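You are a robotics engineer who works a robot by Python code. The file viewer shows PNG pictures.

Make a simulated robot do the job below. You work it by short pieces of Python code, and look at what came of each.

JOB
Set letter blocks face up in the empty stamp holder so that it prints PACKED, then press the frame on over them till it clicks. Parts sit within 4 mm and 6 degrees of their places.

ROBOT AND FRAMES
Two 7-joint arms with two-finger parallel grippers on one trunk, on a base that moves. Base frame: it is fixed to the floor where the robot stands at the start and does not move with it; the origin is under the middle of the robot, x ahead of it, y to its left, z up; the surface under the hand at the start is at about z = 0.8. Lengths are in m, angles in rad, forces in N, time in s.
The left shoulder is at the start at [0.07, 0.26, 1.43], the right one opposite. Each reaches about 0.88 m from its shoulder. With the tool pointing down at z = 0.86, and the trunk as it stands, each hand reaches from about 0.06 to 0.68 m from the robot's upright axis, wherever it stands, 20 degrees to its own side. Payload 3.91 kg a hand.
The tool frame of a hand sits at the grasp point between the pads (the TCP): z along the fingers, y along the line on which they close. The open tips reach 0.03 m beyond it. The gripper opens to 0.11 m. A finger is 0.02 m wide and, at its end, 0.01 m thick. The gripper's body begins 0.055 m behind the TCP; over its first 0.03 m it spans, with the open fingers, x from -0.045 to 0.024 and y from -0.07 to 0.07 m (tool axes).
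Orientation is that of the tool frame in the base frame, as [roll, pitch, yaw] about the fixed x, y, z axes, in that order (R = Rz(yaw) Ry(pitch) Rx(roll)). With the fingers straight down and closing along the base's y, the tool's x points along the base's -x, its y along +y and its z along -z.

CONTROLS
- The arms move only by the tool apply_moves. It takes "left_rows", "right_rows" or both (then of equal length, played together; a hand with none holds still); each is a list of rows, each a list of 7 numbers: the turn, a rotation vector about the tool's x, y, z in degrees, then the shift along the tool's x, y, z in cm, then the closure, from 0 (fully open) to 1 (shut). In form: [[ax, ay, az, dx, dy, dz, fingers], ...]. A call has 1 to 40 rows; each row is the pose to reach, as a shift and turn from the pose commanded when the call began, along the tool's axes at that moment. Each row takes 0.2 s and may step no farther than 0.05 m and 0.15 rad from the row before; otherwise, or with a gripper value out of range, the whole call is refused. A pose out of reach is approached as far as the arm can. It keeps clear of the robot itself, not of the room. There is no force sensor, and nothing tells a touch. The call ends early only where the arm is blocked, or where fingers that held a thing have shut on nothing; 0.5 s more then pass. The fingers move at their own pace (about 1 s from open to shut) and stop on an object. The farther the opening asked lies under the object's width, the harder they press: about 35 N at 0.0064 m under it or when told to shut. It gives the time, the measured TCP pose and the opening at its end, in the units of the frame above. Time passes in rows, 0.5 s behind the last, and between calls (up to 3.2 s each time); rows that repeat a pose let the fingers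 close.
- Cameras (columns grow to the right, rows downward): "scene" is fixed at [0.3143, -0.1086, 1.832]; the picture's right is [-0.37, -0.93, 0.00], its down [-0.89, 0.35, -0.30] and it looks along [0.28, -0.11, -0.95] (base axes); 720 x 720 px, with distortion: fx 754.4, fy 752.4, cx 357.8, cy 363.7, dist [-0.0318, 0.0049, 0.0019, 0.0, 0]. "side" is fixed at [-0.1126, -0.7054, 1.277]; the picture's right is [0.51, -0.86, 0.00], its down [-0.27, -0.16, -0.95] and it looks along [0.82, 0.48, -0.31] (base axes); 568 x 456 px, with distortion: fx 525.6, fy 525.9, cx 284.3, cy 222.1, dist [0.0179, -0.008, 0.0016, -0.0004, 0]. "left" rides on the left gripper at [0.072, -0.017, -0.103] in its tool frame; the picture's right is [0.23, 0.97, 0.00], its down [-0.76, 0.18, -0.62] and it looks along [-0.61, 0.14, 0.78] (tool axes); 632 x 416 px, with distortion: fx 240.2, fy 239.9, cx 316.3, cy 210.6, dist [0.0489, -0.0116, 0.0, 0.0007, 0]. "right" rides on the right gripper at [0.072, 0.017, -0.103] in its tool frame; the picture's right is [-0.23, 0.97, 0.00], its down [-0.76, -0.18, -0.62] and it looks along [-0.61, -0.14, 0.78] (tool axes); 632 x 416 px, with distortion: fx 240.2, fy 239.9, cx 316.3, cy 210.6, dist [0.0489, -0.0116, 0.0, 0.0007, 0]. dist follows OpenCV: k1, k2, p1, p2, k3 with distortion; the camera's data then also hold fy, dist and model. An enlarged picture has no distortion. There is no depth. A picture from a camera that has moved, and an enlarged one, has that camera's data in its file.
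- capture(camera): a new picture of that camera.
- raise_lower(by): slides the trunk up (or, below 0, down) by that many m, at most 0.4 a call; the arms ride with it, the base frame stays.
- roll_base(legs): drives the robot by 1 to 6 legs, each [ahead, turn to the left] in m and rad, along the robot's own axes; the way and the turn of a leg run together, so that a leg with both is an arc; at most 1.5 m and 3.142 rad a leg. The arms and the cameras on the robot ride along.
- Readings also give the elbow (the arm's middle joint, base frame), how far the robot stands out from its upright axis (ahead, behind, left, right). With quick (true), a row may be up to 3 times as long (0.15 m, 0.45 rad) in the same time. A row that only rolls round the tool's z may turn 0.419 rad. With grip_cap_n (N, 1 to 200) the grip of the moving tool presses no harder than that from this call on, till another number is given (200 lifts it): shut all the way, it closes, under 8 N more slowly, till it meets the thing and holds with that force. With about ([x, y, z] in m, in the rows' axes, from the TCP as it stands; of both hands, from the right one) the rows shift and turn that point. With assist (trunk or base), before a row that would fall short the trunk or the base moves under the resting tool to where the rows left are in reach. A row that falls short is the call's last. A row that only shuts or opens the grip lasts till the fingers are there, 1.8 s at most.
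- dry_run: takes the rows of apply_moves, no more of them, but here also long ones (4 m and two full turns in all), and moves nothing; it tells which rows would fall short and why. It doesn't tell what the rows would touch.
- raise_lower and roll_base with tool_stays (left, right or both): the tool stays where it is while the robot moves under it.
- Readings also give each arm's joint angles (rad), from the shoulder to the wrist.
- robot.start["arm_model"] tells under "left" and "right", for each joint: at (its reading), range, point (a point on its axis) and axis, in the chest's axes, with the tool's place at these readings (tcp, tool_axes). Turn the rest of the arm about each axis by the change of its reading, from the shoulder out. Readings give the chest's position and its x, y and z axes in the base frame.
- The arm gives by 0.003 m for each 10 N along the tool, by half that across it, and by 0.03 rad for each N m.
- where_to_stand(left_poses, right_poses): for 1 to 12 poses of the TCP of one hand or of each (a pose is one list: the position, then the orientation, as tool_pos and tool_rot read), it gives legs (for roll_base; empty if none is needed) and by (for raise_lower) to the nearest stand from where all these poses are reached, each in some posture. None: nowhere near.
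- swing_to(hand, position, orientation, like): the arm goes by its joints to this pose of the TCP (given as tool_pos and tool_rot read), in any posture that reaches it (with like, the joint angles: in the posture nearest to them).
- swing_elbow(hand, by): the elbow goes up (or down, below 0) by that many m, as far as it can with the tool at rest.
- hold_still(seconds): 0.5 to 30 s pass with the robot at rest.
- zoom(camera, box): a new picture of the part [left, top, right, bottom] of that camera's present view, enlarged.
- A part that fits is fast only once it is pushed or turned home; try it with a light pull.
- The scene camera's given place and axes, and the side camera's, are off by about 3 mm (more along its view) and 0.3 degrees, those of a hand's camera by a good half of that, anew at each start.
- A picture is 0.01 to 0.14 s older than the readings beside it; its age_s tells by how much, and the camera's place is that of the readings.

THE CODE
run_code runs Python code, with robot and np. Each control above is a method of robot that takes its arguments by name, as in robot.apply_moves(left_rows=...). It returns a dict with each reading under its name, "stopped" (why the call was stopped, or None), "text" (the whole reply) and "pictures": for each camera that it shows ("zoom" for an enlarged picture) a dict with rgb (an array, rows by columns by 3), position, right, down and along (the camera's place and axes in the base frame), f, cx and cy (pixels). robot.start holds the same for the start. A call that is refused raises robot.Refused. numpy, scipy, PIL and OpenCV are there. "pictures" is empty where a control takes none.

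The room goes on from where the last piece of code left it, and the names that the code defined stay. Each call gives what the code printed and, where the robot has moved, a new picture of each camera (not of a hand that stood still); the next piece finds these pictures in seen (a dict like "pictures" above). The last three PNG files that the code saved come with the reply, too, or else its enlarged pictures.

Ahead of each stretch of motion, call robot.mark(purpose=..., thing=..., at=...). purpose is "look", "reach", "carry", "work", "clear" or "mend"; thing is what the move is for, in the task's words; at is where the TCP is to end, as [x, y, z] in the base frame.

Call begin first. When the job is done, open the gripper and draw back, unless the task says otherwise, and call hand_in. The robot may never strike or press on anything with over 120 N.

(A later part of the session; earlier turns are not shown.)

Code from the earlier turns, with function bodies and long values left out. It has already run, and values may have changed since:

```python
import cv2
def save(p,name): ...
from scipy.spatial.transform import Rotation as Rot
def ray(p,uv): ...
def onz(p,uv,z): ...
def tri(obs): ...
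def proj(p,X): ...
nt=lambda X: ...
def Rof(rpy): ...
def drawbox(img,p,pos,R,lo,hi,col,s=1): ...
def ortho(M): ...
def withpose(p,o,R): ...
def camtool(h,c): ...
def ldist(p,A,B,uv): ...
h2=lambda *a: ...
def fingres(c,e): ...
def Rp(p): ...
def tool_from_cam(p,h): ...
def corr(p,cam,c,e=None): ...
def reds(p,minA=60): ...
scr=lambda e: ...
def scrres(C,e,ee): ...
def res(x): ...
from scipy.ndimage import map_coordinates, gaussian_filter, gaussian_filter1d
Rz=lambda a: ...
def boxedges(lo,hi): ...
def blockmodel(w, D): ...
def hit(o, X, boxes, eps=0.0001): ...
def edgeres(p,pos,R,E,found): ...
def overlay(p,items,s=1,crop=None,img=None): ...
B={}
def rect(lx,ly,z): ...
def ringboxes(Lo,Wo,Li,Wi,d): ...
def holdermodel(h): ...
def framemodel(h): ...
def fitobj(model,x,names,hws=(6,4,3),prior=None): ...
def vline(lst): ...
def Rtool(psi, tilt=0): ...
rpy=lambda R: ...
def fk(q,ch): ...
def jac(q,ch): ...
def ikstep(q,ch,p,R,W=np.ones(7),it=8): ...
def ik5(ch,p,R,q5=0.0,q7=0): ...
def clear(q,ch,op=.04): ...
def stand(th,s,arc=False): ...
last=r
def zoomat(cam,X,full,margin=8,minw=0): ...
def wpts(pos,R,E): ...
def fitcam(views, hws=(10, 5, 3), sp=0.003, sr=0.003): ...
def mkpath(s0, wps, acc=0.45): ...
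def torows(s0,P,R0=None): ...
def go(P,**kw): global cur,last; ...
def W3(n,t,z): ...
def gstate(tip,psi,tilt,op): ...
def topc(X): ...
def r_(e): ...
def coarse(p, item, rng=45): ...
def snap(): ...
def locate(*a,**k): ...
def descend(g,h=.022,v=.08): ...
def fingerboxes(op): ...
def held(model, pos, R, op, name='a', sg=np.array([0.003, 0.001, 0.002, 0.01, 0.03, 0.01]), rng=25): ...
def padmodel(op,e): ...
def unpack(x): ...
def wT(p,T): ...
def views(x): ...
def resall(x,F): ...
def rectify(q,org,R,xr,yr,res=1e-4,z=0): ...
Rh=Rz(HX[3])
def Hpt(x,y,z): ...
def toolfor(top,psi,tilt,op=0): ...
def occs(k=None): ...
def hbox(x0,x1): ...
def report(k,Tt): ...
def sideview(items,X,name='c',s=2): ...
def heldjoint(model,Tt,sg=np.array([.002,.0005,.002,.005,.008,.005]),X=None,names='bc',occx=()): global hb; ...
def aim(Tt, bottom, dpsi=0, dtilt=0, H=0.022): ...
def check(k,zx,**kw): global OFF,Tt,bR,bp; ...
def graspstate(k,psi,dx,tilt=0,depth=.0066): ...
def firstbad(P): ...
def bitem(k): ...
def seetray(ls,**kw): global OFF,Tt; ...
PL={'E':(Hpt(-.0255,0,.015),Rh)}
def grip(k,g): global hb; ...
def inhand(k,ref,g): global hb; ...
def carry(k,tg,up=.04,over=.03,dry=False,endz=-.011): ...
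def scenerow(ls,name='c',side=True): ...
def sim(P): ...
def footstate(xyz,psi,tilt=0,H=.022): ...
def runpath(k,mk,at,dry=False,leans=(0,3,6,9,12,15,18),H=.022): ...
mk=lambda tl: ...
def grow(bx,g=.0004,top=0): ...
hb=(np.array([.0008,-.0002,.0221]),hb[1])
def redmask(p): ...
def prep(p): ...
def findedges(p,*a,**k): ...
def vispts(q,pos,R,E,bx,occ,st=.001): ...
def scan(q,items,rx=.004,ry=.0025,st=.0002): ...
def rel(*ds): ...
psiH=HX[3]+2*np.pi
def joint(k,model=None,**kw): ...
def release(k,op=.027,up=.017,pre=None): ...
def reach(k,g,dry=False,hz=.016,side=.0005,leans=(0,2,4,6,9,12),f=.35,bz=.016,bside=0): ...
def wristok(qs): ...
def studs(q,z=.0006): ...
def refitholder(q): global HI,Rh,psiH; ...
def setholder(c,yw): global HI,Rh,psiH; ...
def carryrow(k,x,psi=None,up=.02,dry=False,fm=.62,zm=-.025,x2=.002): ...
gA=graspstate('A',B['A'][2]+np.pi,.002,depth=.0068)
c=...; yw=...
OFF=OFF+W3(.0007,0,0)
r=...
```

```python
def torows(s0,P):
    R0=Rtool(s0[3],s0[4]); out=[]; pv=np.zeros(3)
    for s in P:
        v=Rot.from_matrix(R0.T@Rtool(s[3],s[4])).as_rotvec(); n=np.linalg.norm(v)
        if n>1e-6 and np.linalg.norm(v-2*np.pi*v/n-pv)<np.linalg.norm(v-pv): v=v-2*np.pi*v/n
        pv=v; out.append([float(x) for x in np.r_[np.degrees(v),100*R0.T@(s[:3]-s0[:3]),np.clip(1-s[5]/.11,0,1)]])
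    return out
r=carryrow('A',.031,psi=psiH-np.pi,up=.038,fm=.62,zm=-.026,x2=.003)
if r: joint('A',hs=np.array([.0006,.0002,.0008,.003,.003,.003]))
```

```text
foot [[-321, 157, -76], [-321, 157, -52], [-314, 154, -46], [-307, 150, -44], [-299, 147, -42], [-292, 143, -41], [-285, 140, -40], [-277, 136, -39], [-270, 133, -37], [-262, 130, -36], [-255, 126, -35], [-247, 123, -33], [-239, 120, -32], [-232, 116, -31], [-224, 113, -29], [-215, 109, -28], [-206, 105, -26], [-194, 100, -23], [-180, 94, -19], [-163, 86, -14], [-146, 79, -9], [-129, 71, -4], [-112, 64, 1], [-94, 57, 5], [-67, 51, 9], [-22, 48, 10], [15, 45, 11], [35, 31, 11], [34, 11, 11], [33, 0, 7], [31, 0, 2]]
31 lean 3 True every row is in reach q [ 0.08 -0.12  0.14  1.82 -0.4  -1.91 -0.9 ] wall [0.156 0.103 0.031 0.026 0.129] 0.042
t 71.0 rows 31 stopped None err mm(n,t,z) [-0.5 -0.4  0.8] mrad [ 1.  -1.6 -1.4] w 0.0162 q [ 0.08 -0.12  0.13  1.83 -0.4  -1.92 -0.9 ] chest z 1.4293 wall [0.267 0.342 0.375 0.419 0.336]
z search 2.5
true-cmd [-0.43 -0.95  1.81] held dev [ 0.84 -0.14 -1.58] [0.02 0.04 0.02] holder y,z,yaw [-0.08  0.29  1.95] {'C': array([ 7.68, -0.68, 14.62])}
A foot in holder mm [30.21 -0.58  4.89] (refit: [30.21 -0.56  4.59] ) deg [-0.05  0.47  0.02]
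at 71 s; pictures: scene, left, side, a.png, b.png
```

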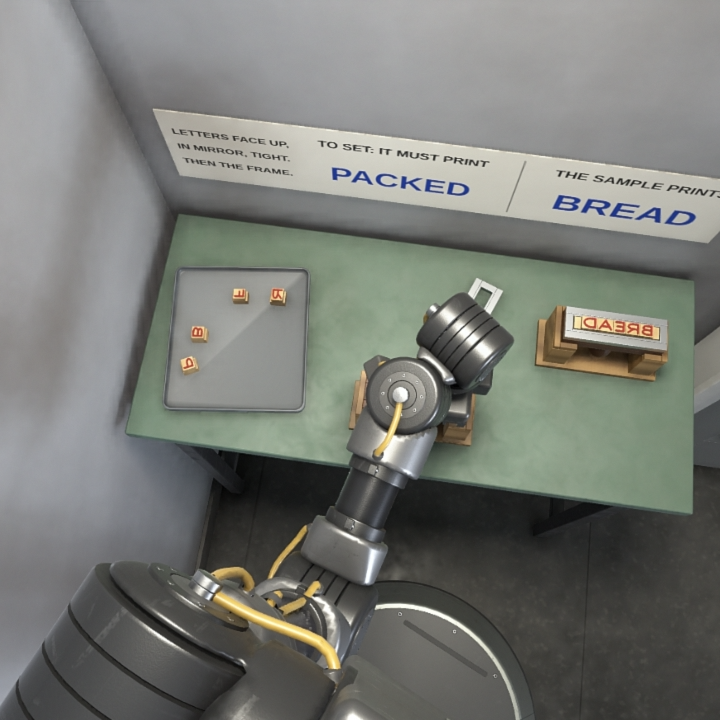

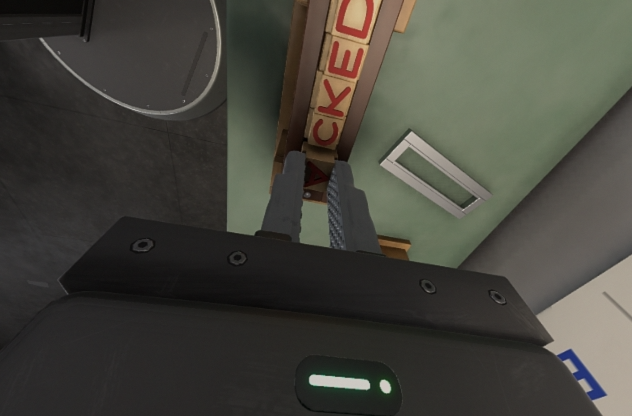

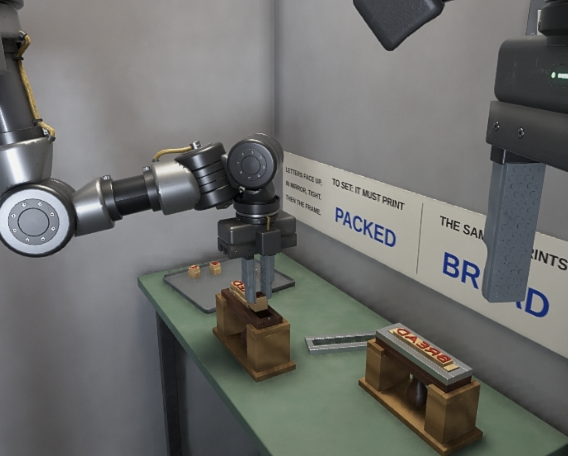

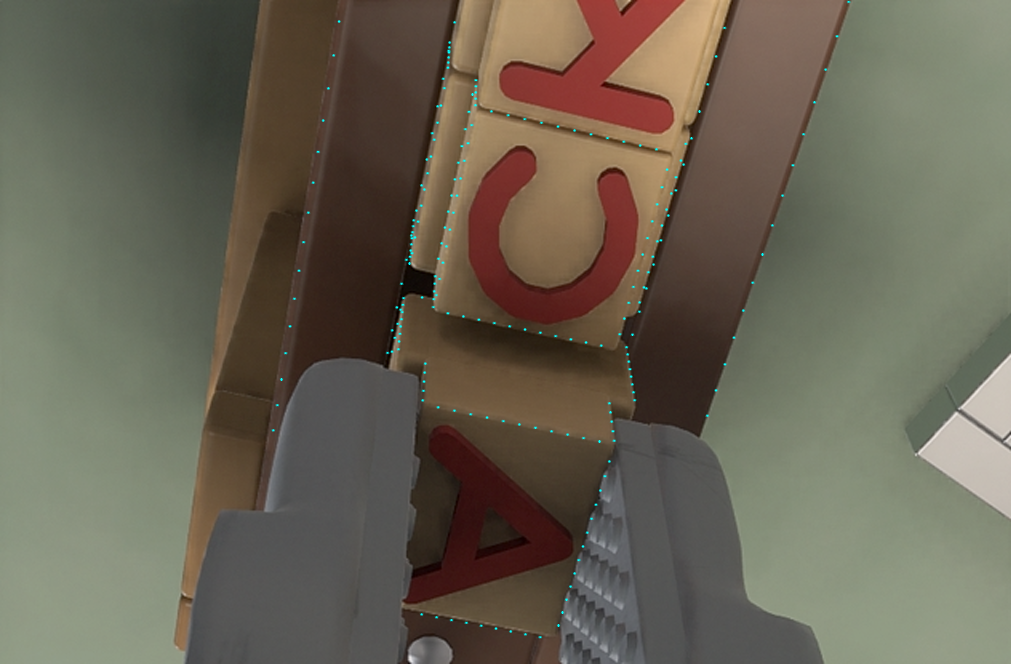

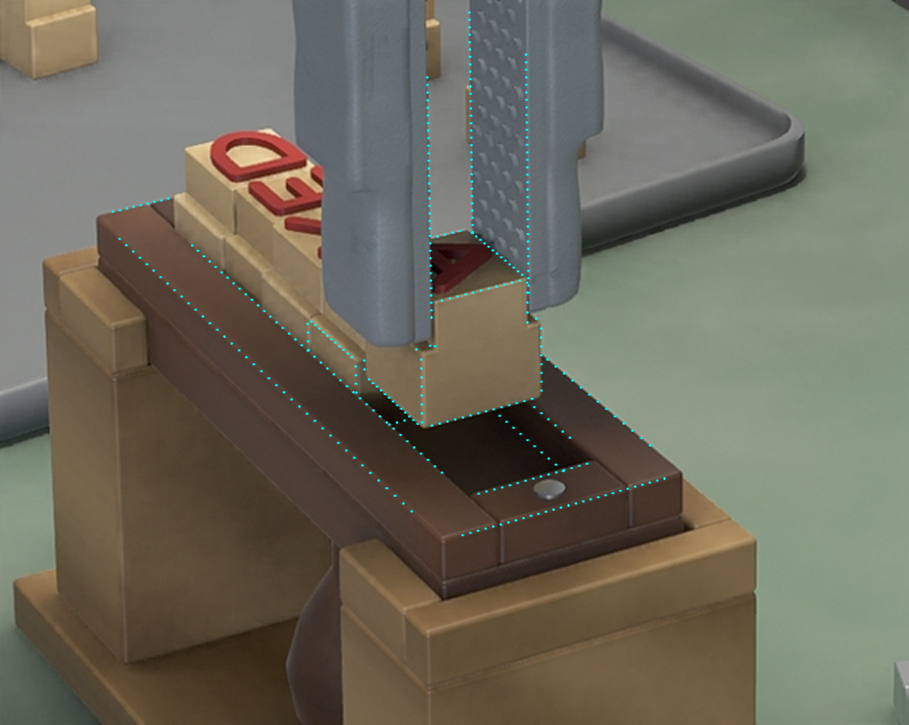

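```python
hb0=hb
r=go(rel((-.2,.45,-1.9),(-.4,.55,-3.8)))
joint('A')
```

```text
t 71.6 rows 2 stopped None err mm(n,t,z) [ 0.9 -0.5  0.9] mrad [ 1.  -3.6 -1.4] w 0.0162 q [ 0.08 -0.12  0.13  1.82 -0.4  -1.9  -0.89] chest z 1.4293 wall [0.265 0.341 0.374 0.418 0.335]
z search 0.4
true-cmd [ 0.43 -0.43  1.14] held dev [ 0.06 -0.03 -0.13] [-0.    0.04 -0.03] holder y,z,yaw [-0.1  0.3  1.6] {'C': array([ 7.63, -0.53, 14.64])}
A foot in holder mm [29.29  0.84  0.55] (refit: [29.3   0.89  0.25] ) deg [0.   0.42 0.12]
at 72 s; pictures: scene, left, side, a.png, b.png
```

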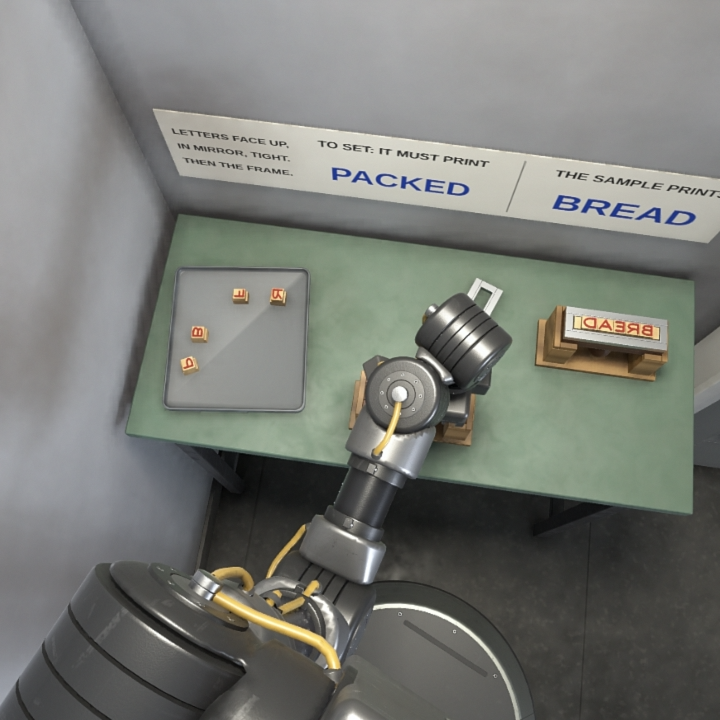

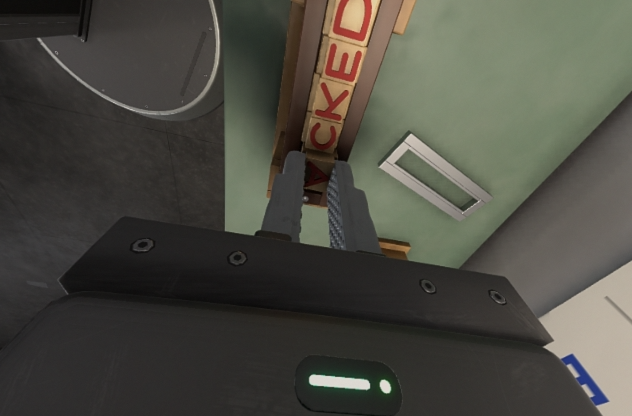

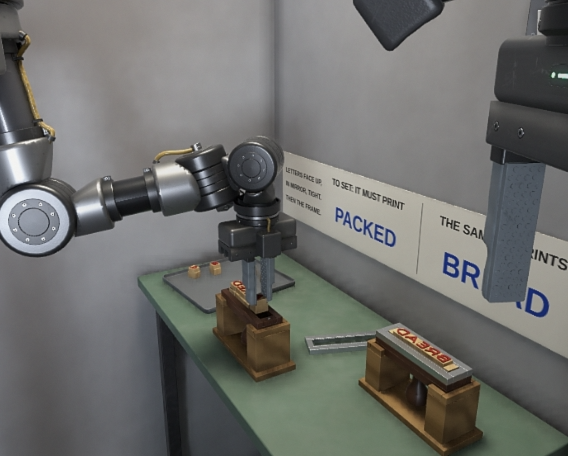

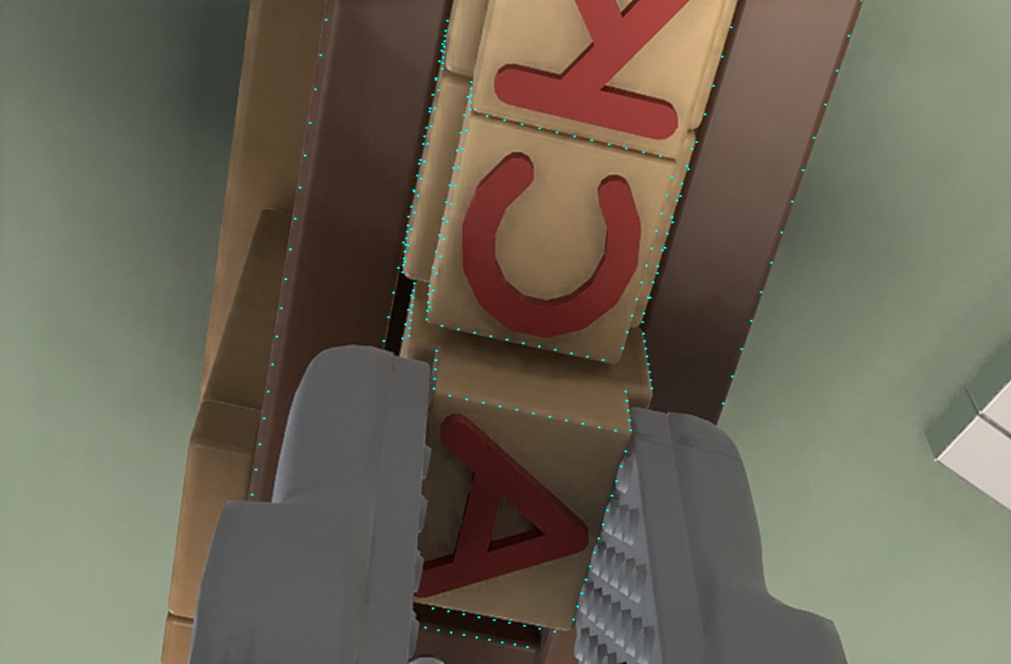

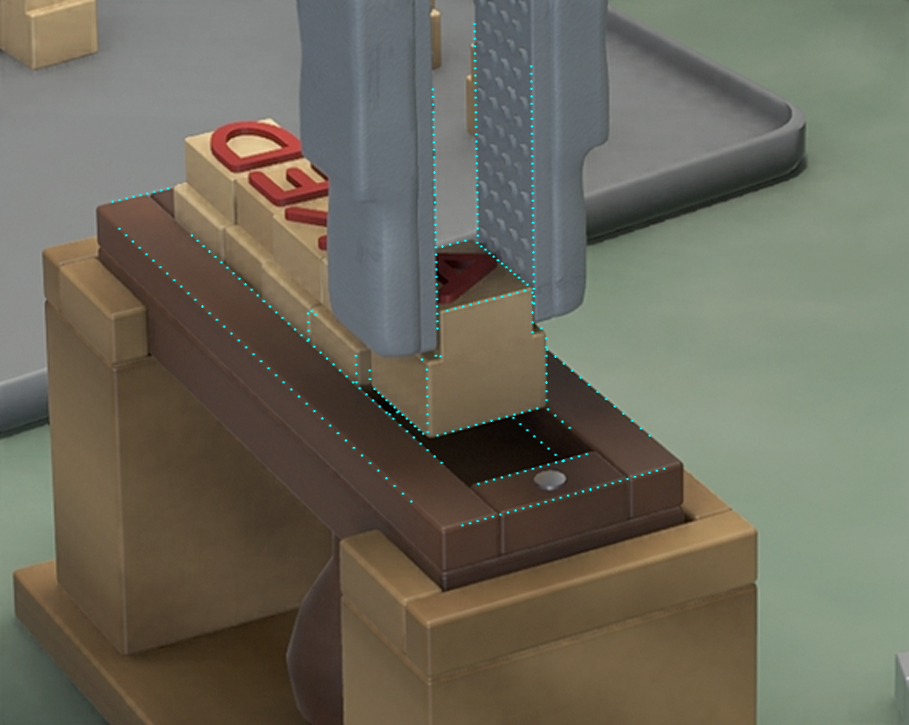

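```python
r=go(rel((0,-.55,0),(0,-.55,-.6),(-.1,-.55,-2.2)))
joint('A')
```

```text
t 72.5 rows 3 stopped None err mm(n,t,z) [-0.8 -0.6 -1.1] mrad [ 1.  -3.6 -1.4] w 0.0162 q [ 0.08 -0.11  0.13  1.81 -0.4  -1.89 -0.89] chest z 1.4293 wall [0.264 0.341 0.374 0.419 0.335]
z search 1.0
true-cmd [-0.27 -0.27  1.03] held dev [ 0.02 -0.02 -0.07] [-0.    0.04  0.01] holder y,z,yaw [-0.16  0.29  1.5 ] {'C': array([ 7.86, -0.51, 14.65])}
A foot in holder mm [29.03 -0.42 -1.82] (refit: [29.03 -0.3  -2.12] ) deg [-0.03  0.47  0.11]
at 73 s; pictures: scene, side, a.png, b.png
```

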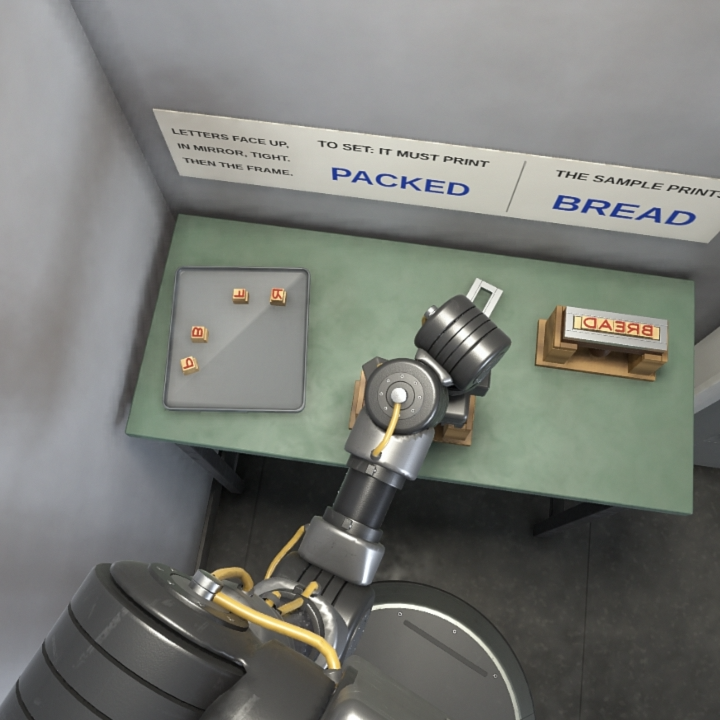

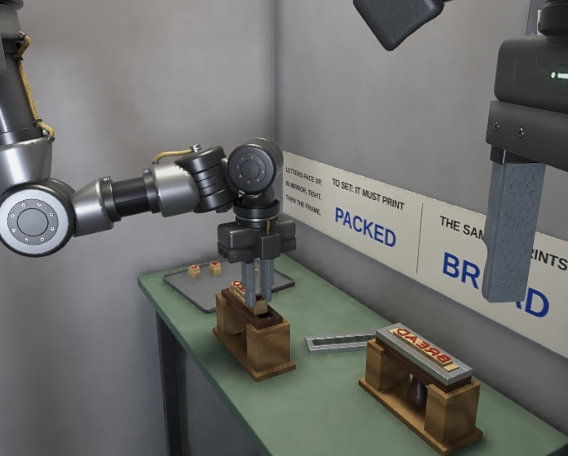

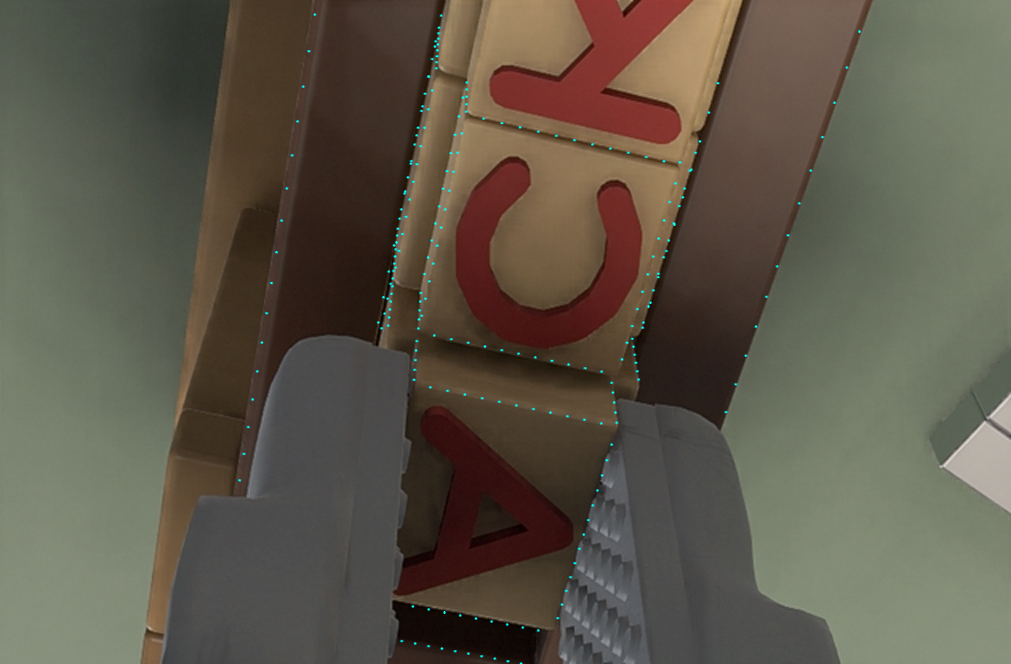

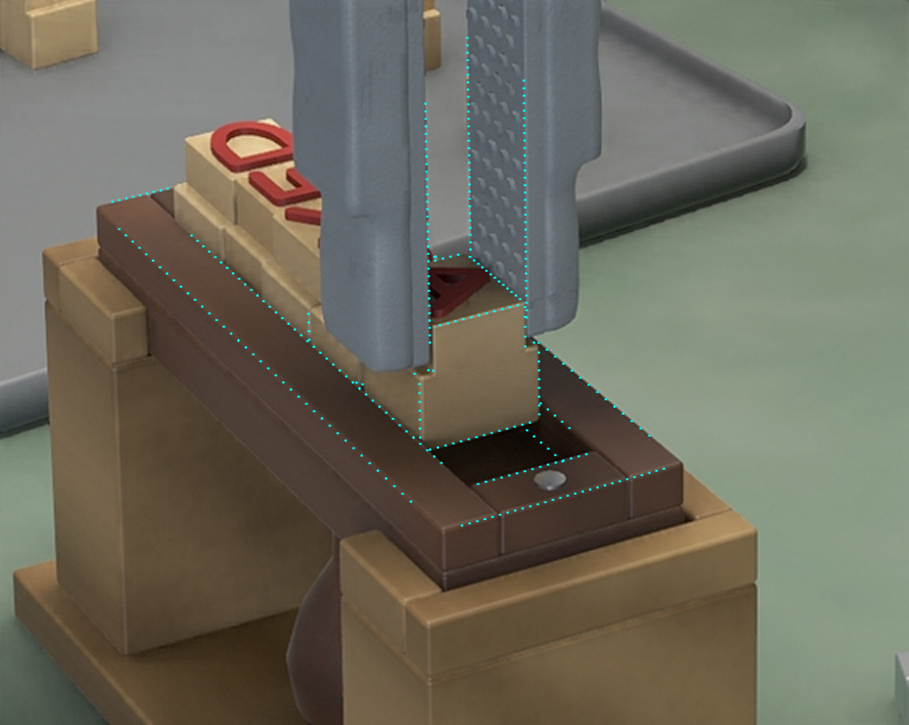

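```python
r=go(rel((0,.1,-2.2),(-.6,.1,-4.4),(-1.8,.1,-5.0)))
joint('A')
```

```text
t 73.4 rows 3 stopped None err mm(n,t,z) [ 0.3 -1.2  1.2] mrad [ 1.  -3.6 -1.4] w 0.0162 q [ 0.07 -0.11  0.13  1.8  -0.4  -1.88 -0.89] chest z 1.4293 wall [0.262 0.34  0.373 0.417 0.334]
z search 0.7
true-cmd [-0.38 -1.1   1.53] held dev [ 0.37 -0.02 -0.11] [-0.05 -0.13 -0.02] holder y,z,yaw [-0.16  0.34  1.54] {'C': array([ 7.74, -0.54, 14.62])}
A foot in holder mm [27.79 -0.4  -6.28] (refit: [27.79 -0.29 -6.63] ) deg [0.03 0.27 0.09]
at 73 s; pictures: scene, left, side, a.png, b.png
```

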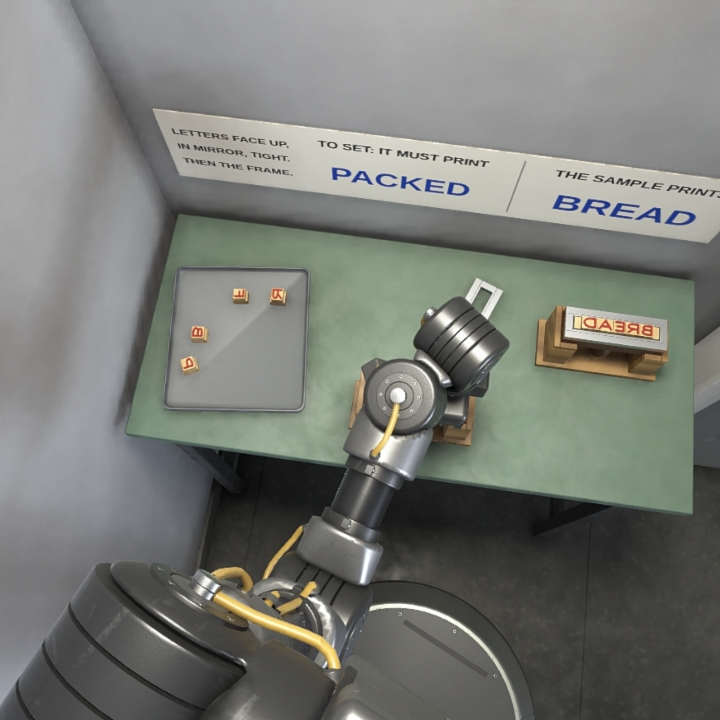

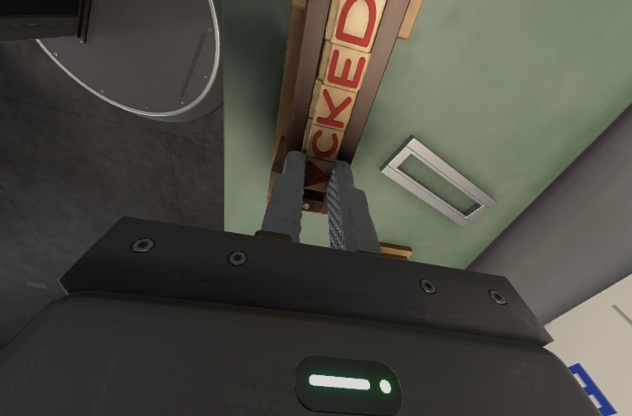

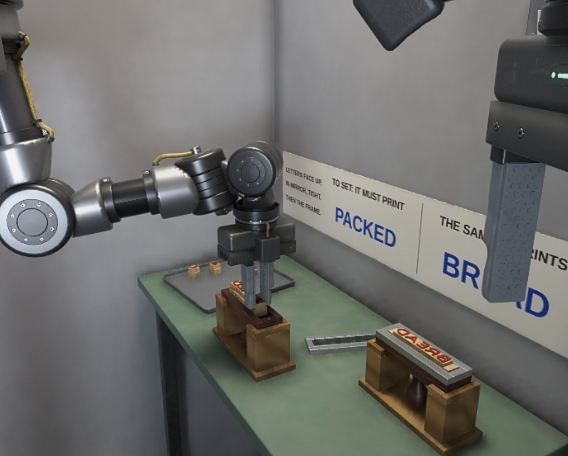

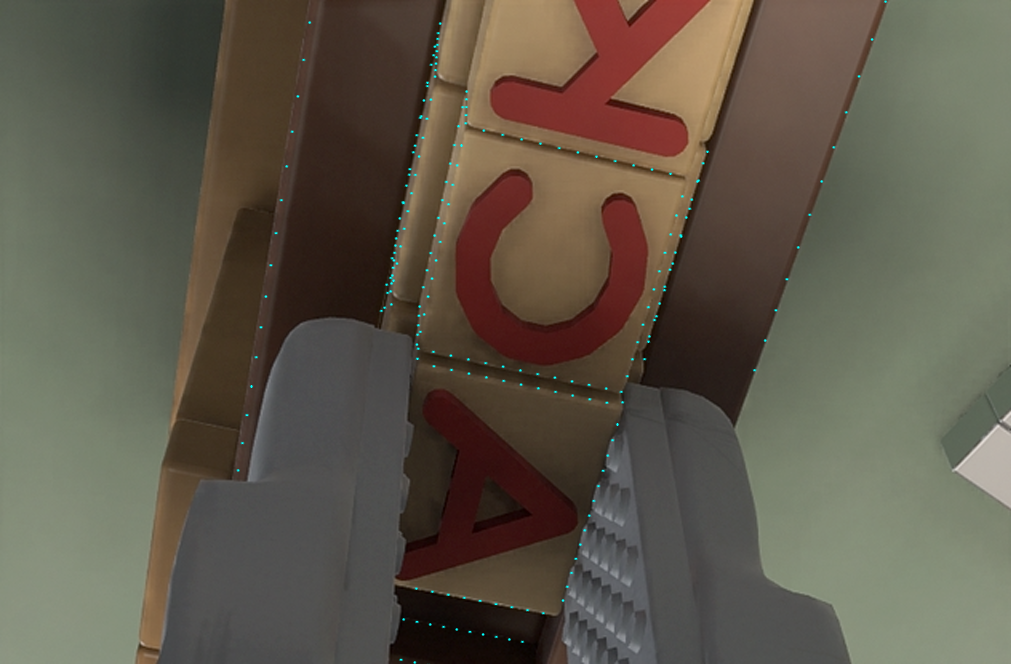

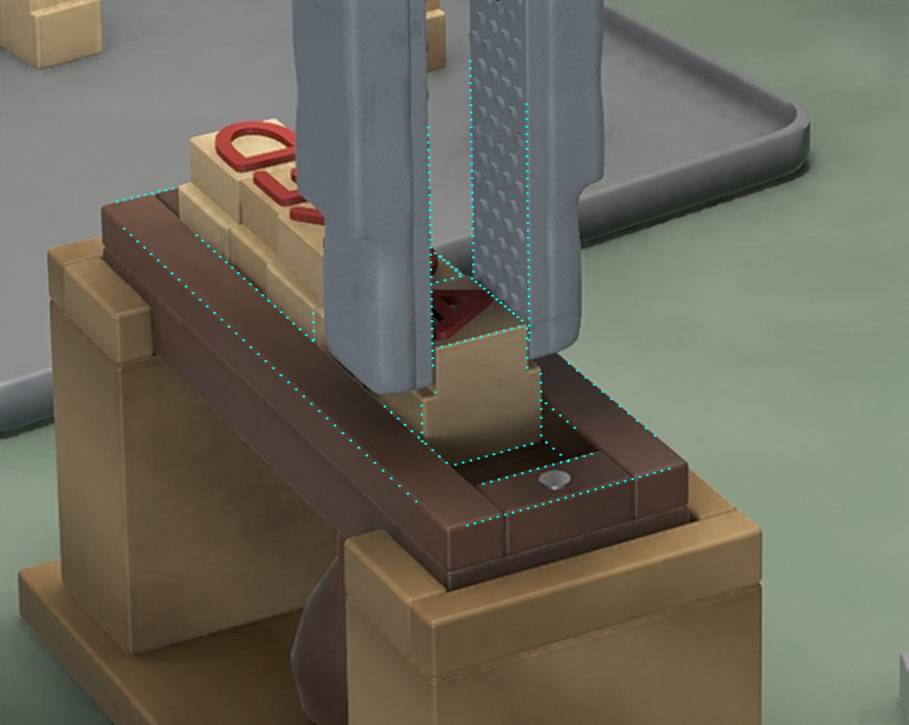

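```python
PL['A']=(Hpt(.0273,-.0003,.0149),Rh)
r=go(rel((-.9,0,-.45)))
r=release('A',up=.018)
gP=graspstate('P',B['P'][2],.004,depth=.0068)
if r: r=reach('P',gP,f=.12,bz=.018,bside=.008,side=.003,leans=(0,2,4,6,9,12,15))
if r: seetray('P'); qs_=scenerow('CA'); c,yw=refitholder(qs_[0])
```

```text
t 74.0 rows 1 stopped None err mm(n,t,z) [ 0.2 -0.1  1. ] mrad [ 1.  -3.6 -1.4] w 0.0162 q [ 0.07 -0.11  0.13  1.8  -0.4  -1.88 -0.89] chest z 1.4293 wall [0.261 0.339 0.371 0.416 0.332]
t 75.4 rows 4 stopped None err mm(n,t,z) [ 0.1 -0.2  0.4] mrad [ 1.  -0.6  3.6] w 0.0272 q [ 0.08 -0.13  0.14  1.85 -0.39 -1.93 -0.91] chest z 1.4292 wall [0.268 0.339 0.371 0.415 0.332]
20 lean 6 True every row is in reach q [ 0.05  0.09  0.81  1.56  0.28 -1.67 -0.19] wall [0.168 0.098 0.029 0.022 0.125] 0.19
t 79.8 rows 20 stopped None err mm(n,t,z) [-0.2  0.4  1.3] mrad [-1.5  1.5  0.9] w 0.0342 q [ 0.05  0.09  0.81  1.57  0.29 -1.68 -0.2 ] chest z 1.4293 wall [0.167 0.098 0.029 0.022 0.125]
shift [array([-7,  5])] true-cmd mm [-0.94  0.79  0.8 ] mrad [-0.7  1.8  5.6] true-camread [-0.43  0.25 -0.99] res 0.38
C [ 7.69 -0.74 15.04] span -1.31 16.69 yaw -0.0
A [27.09 -0.33 14.92] span 16.59 37.59 yaw 0.1
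holder by studs: moved [-0.11 -0.03  0.  ] -0.02 len 0.12523644790418284
at 80 s; pictures: scene, left, side, a.png, c.png
```

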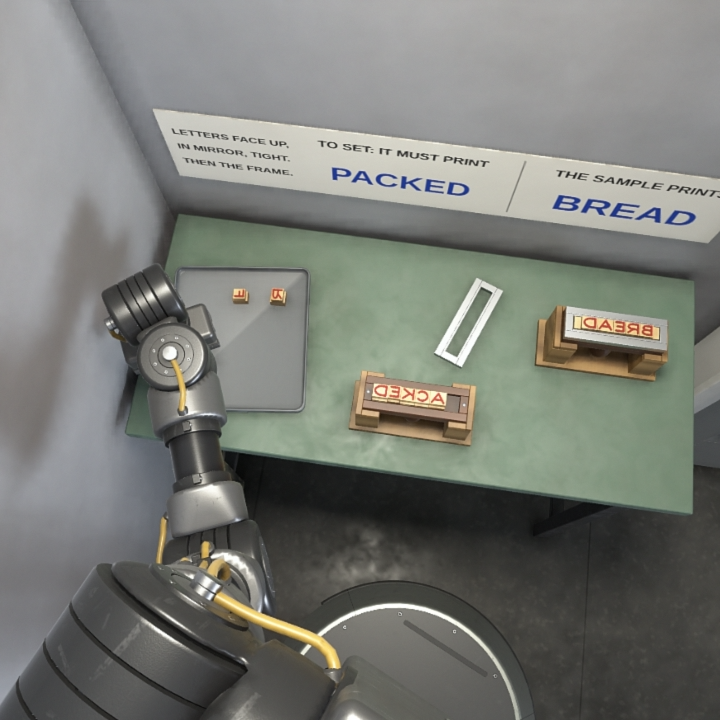

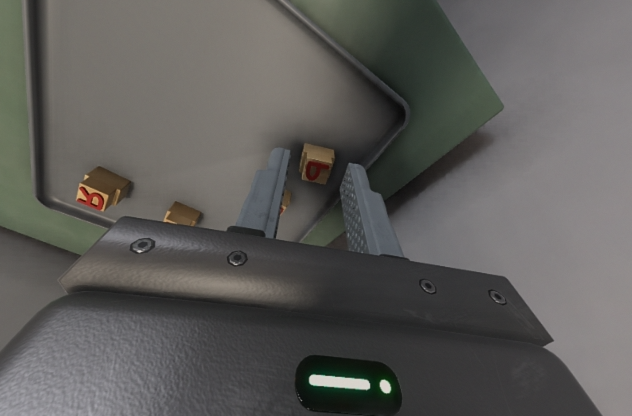

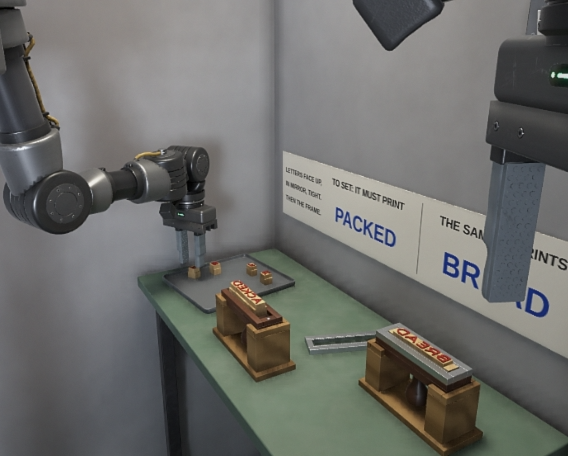

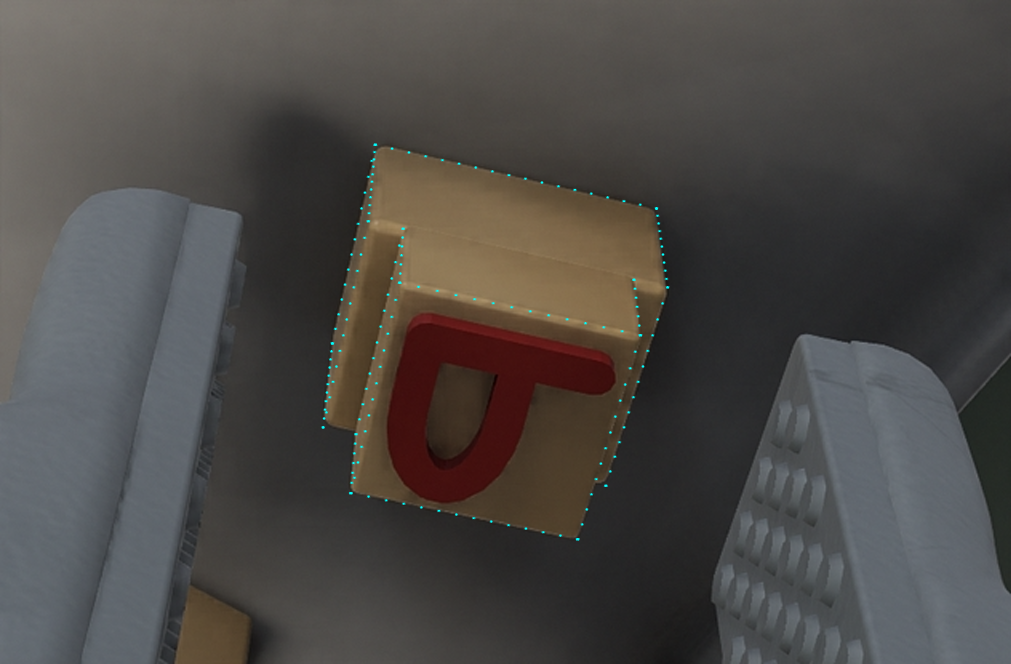

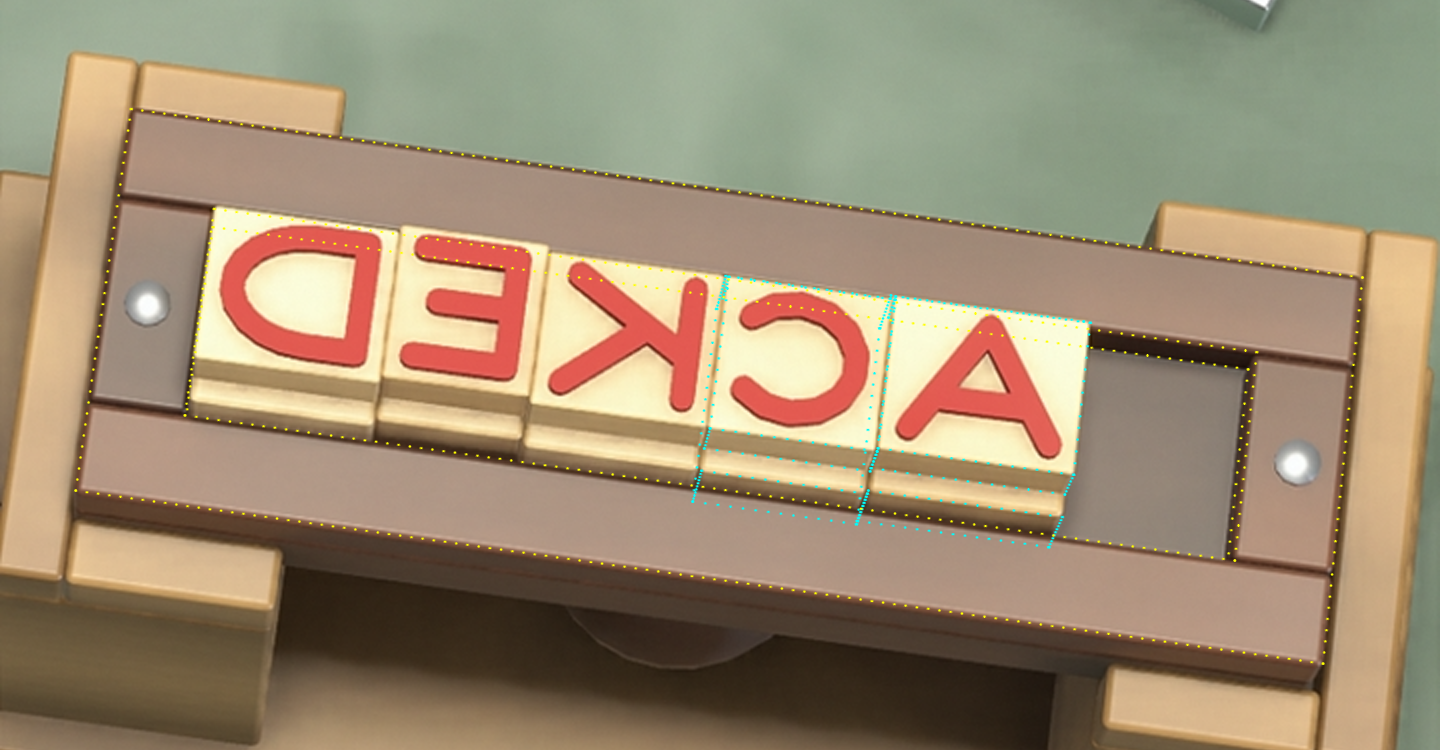

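```python
setholder(c,yw)
for k,(x,y) in dict(D=(-46.4,-.6),E=(-28.4,.15),K=(-10.8,-.6),C=(7.75,-.6),A=(27.22,-.3)).items(): PL[k]=(Hpt(x/1e3,y/1e3,.0149),Rh)
OFF=OFF+W3(0,.0005,.0003)
r=grip('P',gP); inhand('P',None,gP); hb0=hb
OFFH=W3(-.0005,-.0015,.001)
if .014<last['left_gripper_width']<.018:
    r=carryrow('P',.0495,psi=psiH,up=.022,fm=.62,zm=-.028,x2=.003)
    if r: joint('P',hs=np.array([.0008,.0002,.0012,.003,.003,.003]))
```

```text
t 82.3 rows 4 stopped None err mm(n,t,z) [-0.3 -0.3  0.8] mrad [-2.4  3.3  0.9] w 0.0162 q [ 0.06  0.09  0.83  1.51  0.28 -1.62 -0.21] chest z 1.4293 wall [0.171 0.099 0.027 0.021 0.124]
from world [-4.   0.  23.2]
held: shift [ 3 13] dev mm [-1.45 -0.08  0.02] deg [ 0.02  0.37 -0.02] pos [-5.45  0.12 23.22] res 0.62
foot [[-318, 23, -75], [-308, 24, -60], [-287, 26, -53], [-263, 29, -46], [-239, 31, -39], [-214, 33, -32], [-179, 38, -21], [-136, 44, -7], [-92, 50, 5], [-46, 50, 10], [-1, 47, 10], [35, 45, 11], [54, 30, 11], [53, 10, 11], [51, 0, 7], [49, 0, 2]]
16 lean 0 True every row is in reach q [ 0.19  0.17 -0.51  1.76  0.75 -1.93  1.75] wall [0.15  0.098 0.027 0.021 0.123] 0.159
t 86.0 rows 16 stopped None err mm(n,t,z) [-0.7  0.9  0.8] mrad [ 1.  -1.6  2.5] w 0.0162 q [ 0.18  0.17 -0.49  1.77  0.72 -1.93  1.78] chest z 1.4293 wall [0.197 0.402 0.401 0.421 0.518]
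z search 1.0
true-cmd [-1.52  3.66  0.41] held dev [ 0.33 -0.22 -0.56] [ 0.02  0.01 -0.01] holder y,z,yaw [-0.39  0.57  0.58] {'A': array([27.31,  0.04, 14.32])}
P foot in holder mm [44.61 -0.63  2.48] (refit: [44.61 -0.27  1.91] ) deg [ 0.19 -0.29 -0.12]
at 86 s; pictures: scene, left, side, a.png, b.png
```

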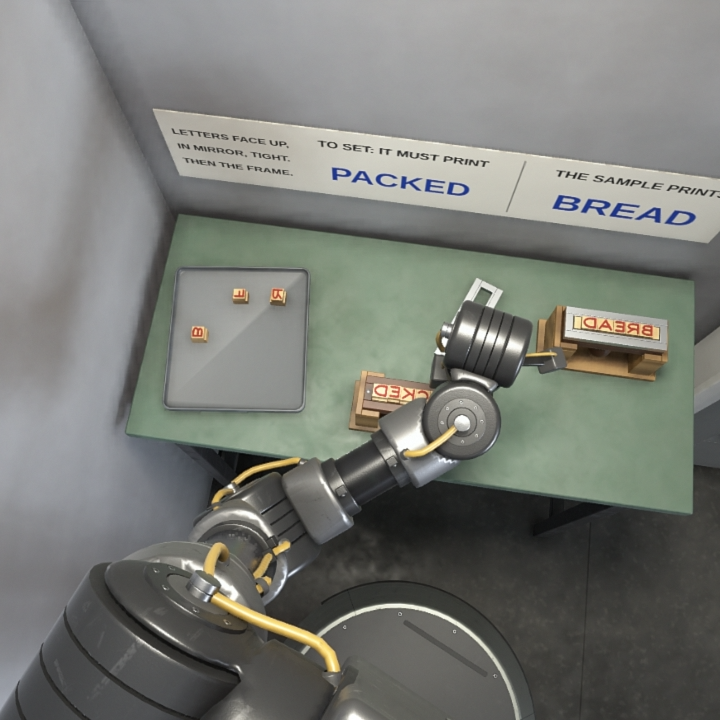

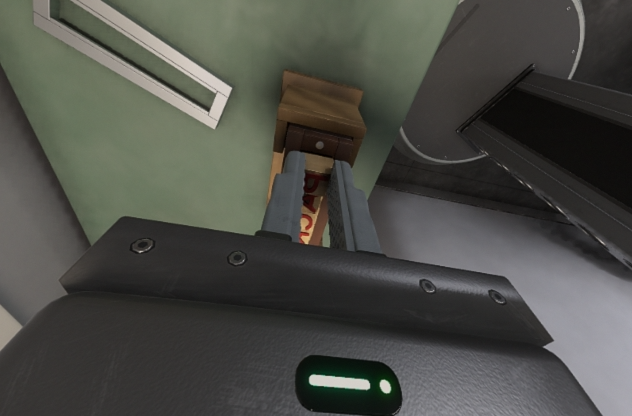

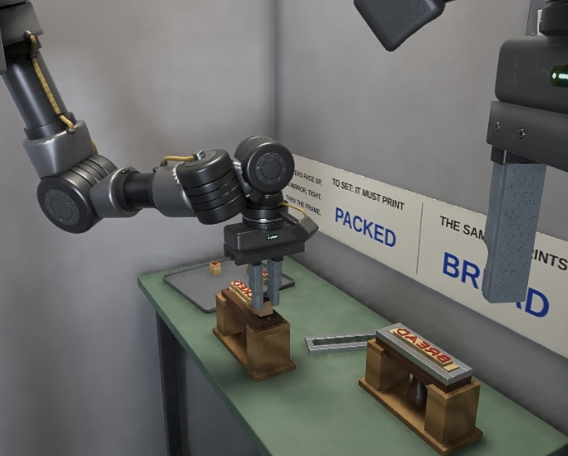

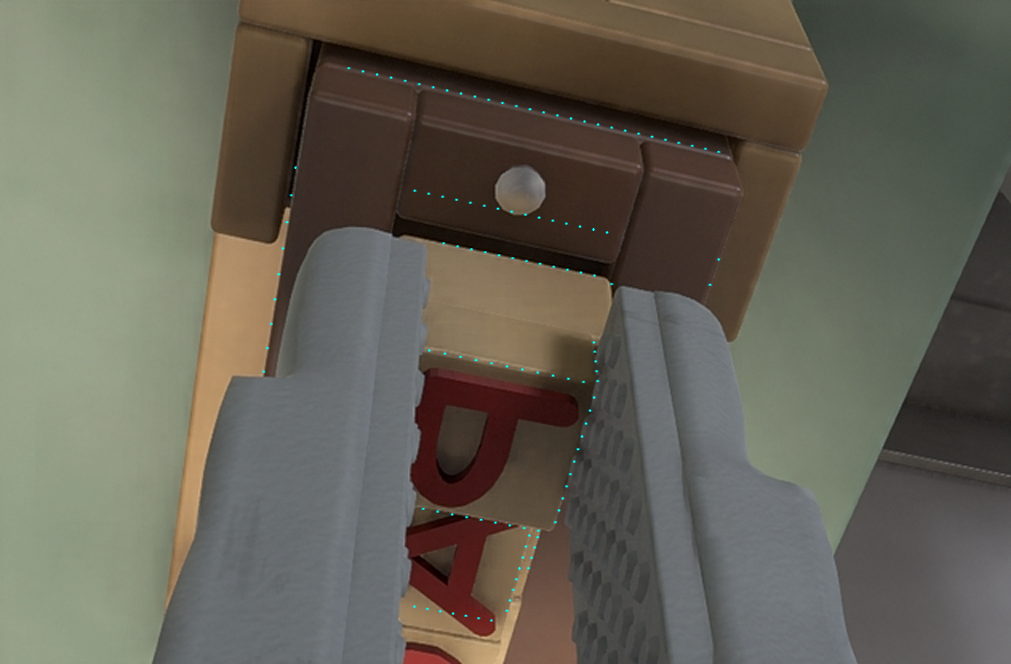

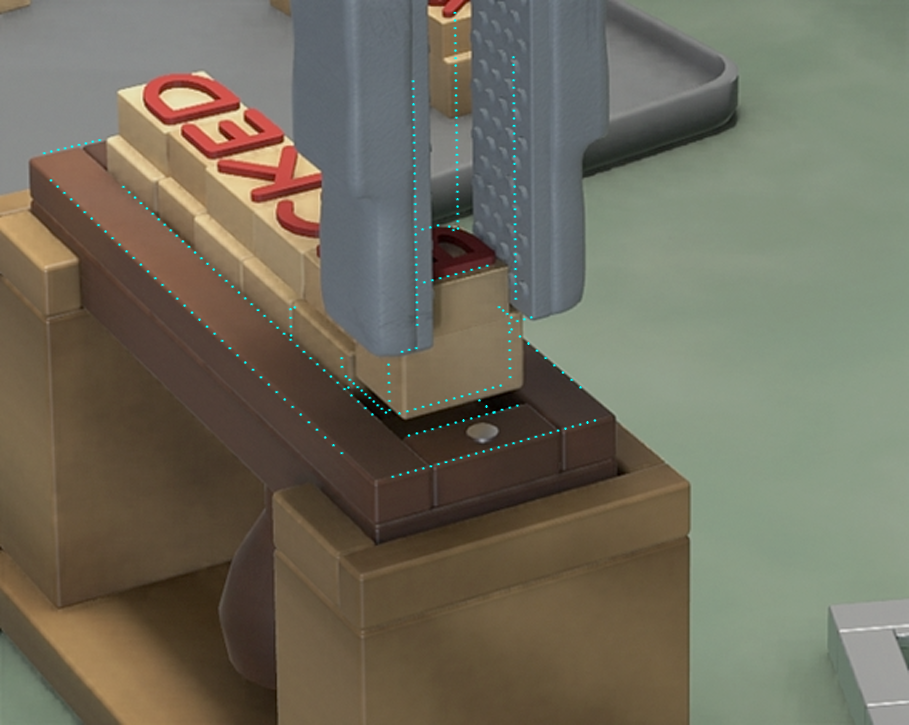

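```python
_scan=scan
def studpix(q,x):
    u=proj(q,Hpt(x,0,.0008))[0]; im=gaussian_filter(q['rgb'].astype(float),(1,1,0)); m=((im[...,2]>.8*im[...,0])&(im[...,1]>.85*im[...,0])&(im.sum(2)>90)).astype(np.uint8)
    m=cv2.morphologyEx(m,cv2.MORPH_OPEN,np.ones((5,5),np.uint8)); n,l,s_,c=cv2.connectedComponentsWithStats(m)
    cand=[i for i in range(1,n) if 250<s_[i,4]<4000 and s_[i,4]>.6*s_[i,2]*s_[i,3] and np.linalg.norm(c[i]-u)<60]
    return c[min(cand,key=lambda i:np.linalg.norm(c[i]-u))] if cand else None
def scan(q,items,**kw):
    u=studpix(q,.0625)
    if u is None: print('no stud'); return _scan(q,items,**kw)
    X=Hpt(.0625,0,.0008); return X-onz(q,u,X[2])
joint('P',hs=np.array([.0008,.0002,.0012,.003,.003,.003]),hws=(7,7,5,3))
```

```text
z search 1.0
true-cmd [-0.39  0.37  1.52] held dev [ 0.02  0.04 -0.04] [0.   0.12 0.04] holder y,z,yaw [-0.29  0.54  1.9 ] {'A': array([27.26, -0.23, 14.37])}
P foot in holder mm [47.69  0.17  3.07] (refit: [47.69  0.36  2.53] ) deg [ 0.13 -0.48 -0.1 ]
at 86 s; pictures: a.png, b.png
```

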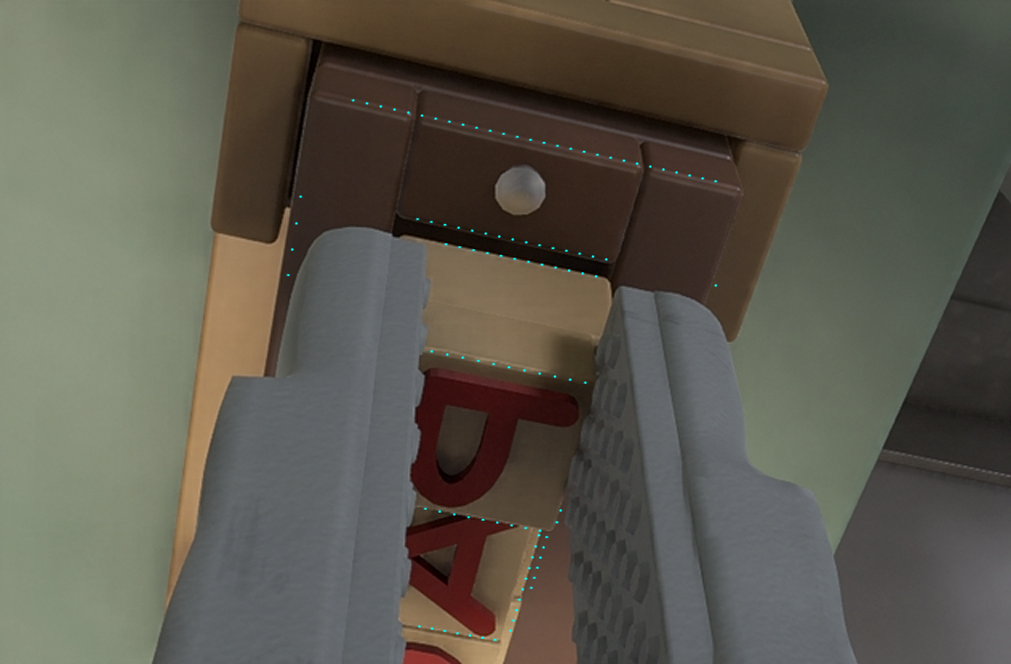

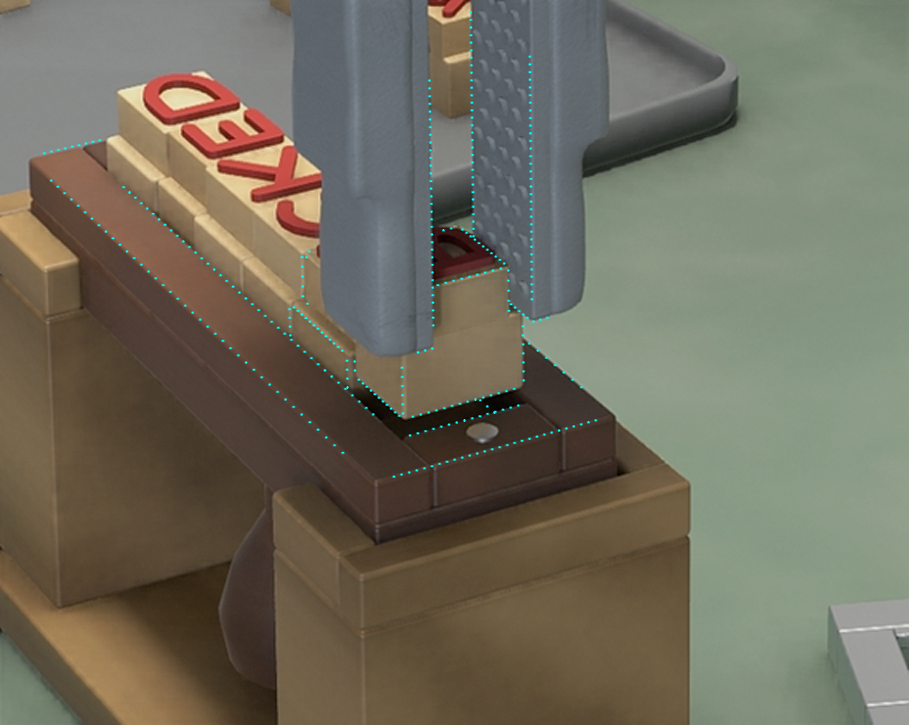

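```python
hb0=hb
r=go(rel((-.35,0,-1),(-.45,0,-2.0)))
joint('P',hws=(7,7,5,3),near=2)
```

```text
t 86.7 rows 2 stopped None err mm(n,t,z) [-1.1  0.4  1.7] mrad [ 1.  -1.6  2.5] w 0.0162 q [ 0.18  0.17 -0.49  1.76  0.72 -1.92  1.77] chest z 1.4293 wall [0.198 0.403 0.402 0.421 0.518]
z search 0.4
true-cmd [-0.7  -0.19  1.56] held dev [ 0.01 -0.05  0.05] [-0.01  0.    0.01] holder y,z,yaw [-0.26  0.48  2.1 ] {'A': array([27.1 , -0.  , 14.42]), 'C': array([ 7.6 , -0.38, 14.43])}
P foot in holder mm [47.79 -0.17  1.06] (refit: [47.79 -0.01  0.58] ) deg [ 0.04 -0.45  0.04]
at 87 s; pictures: scene, side, a.png, b.png
```

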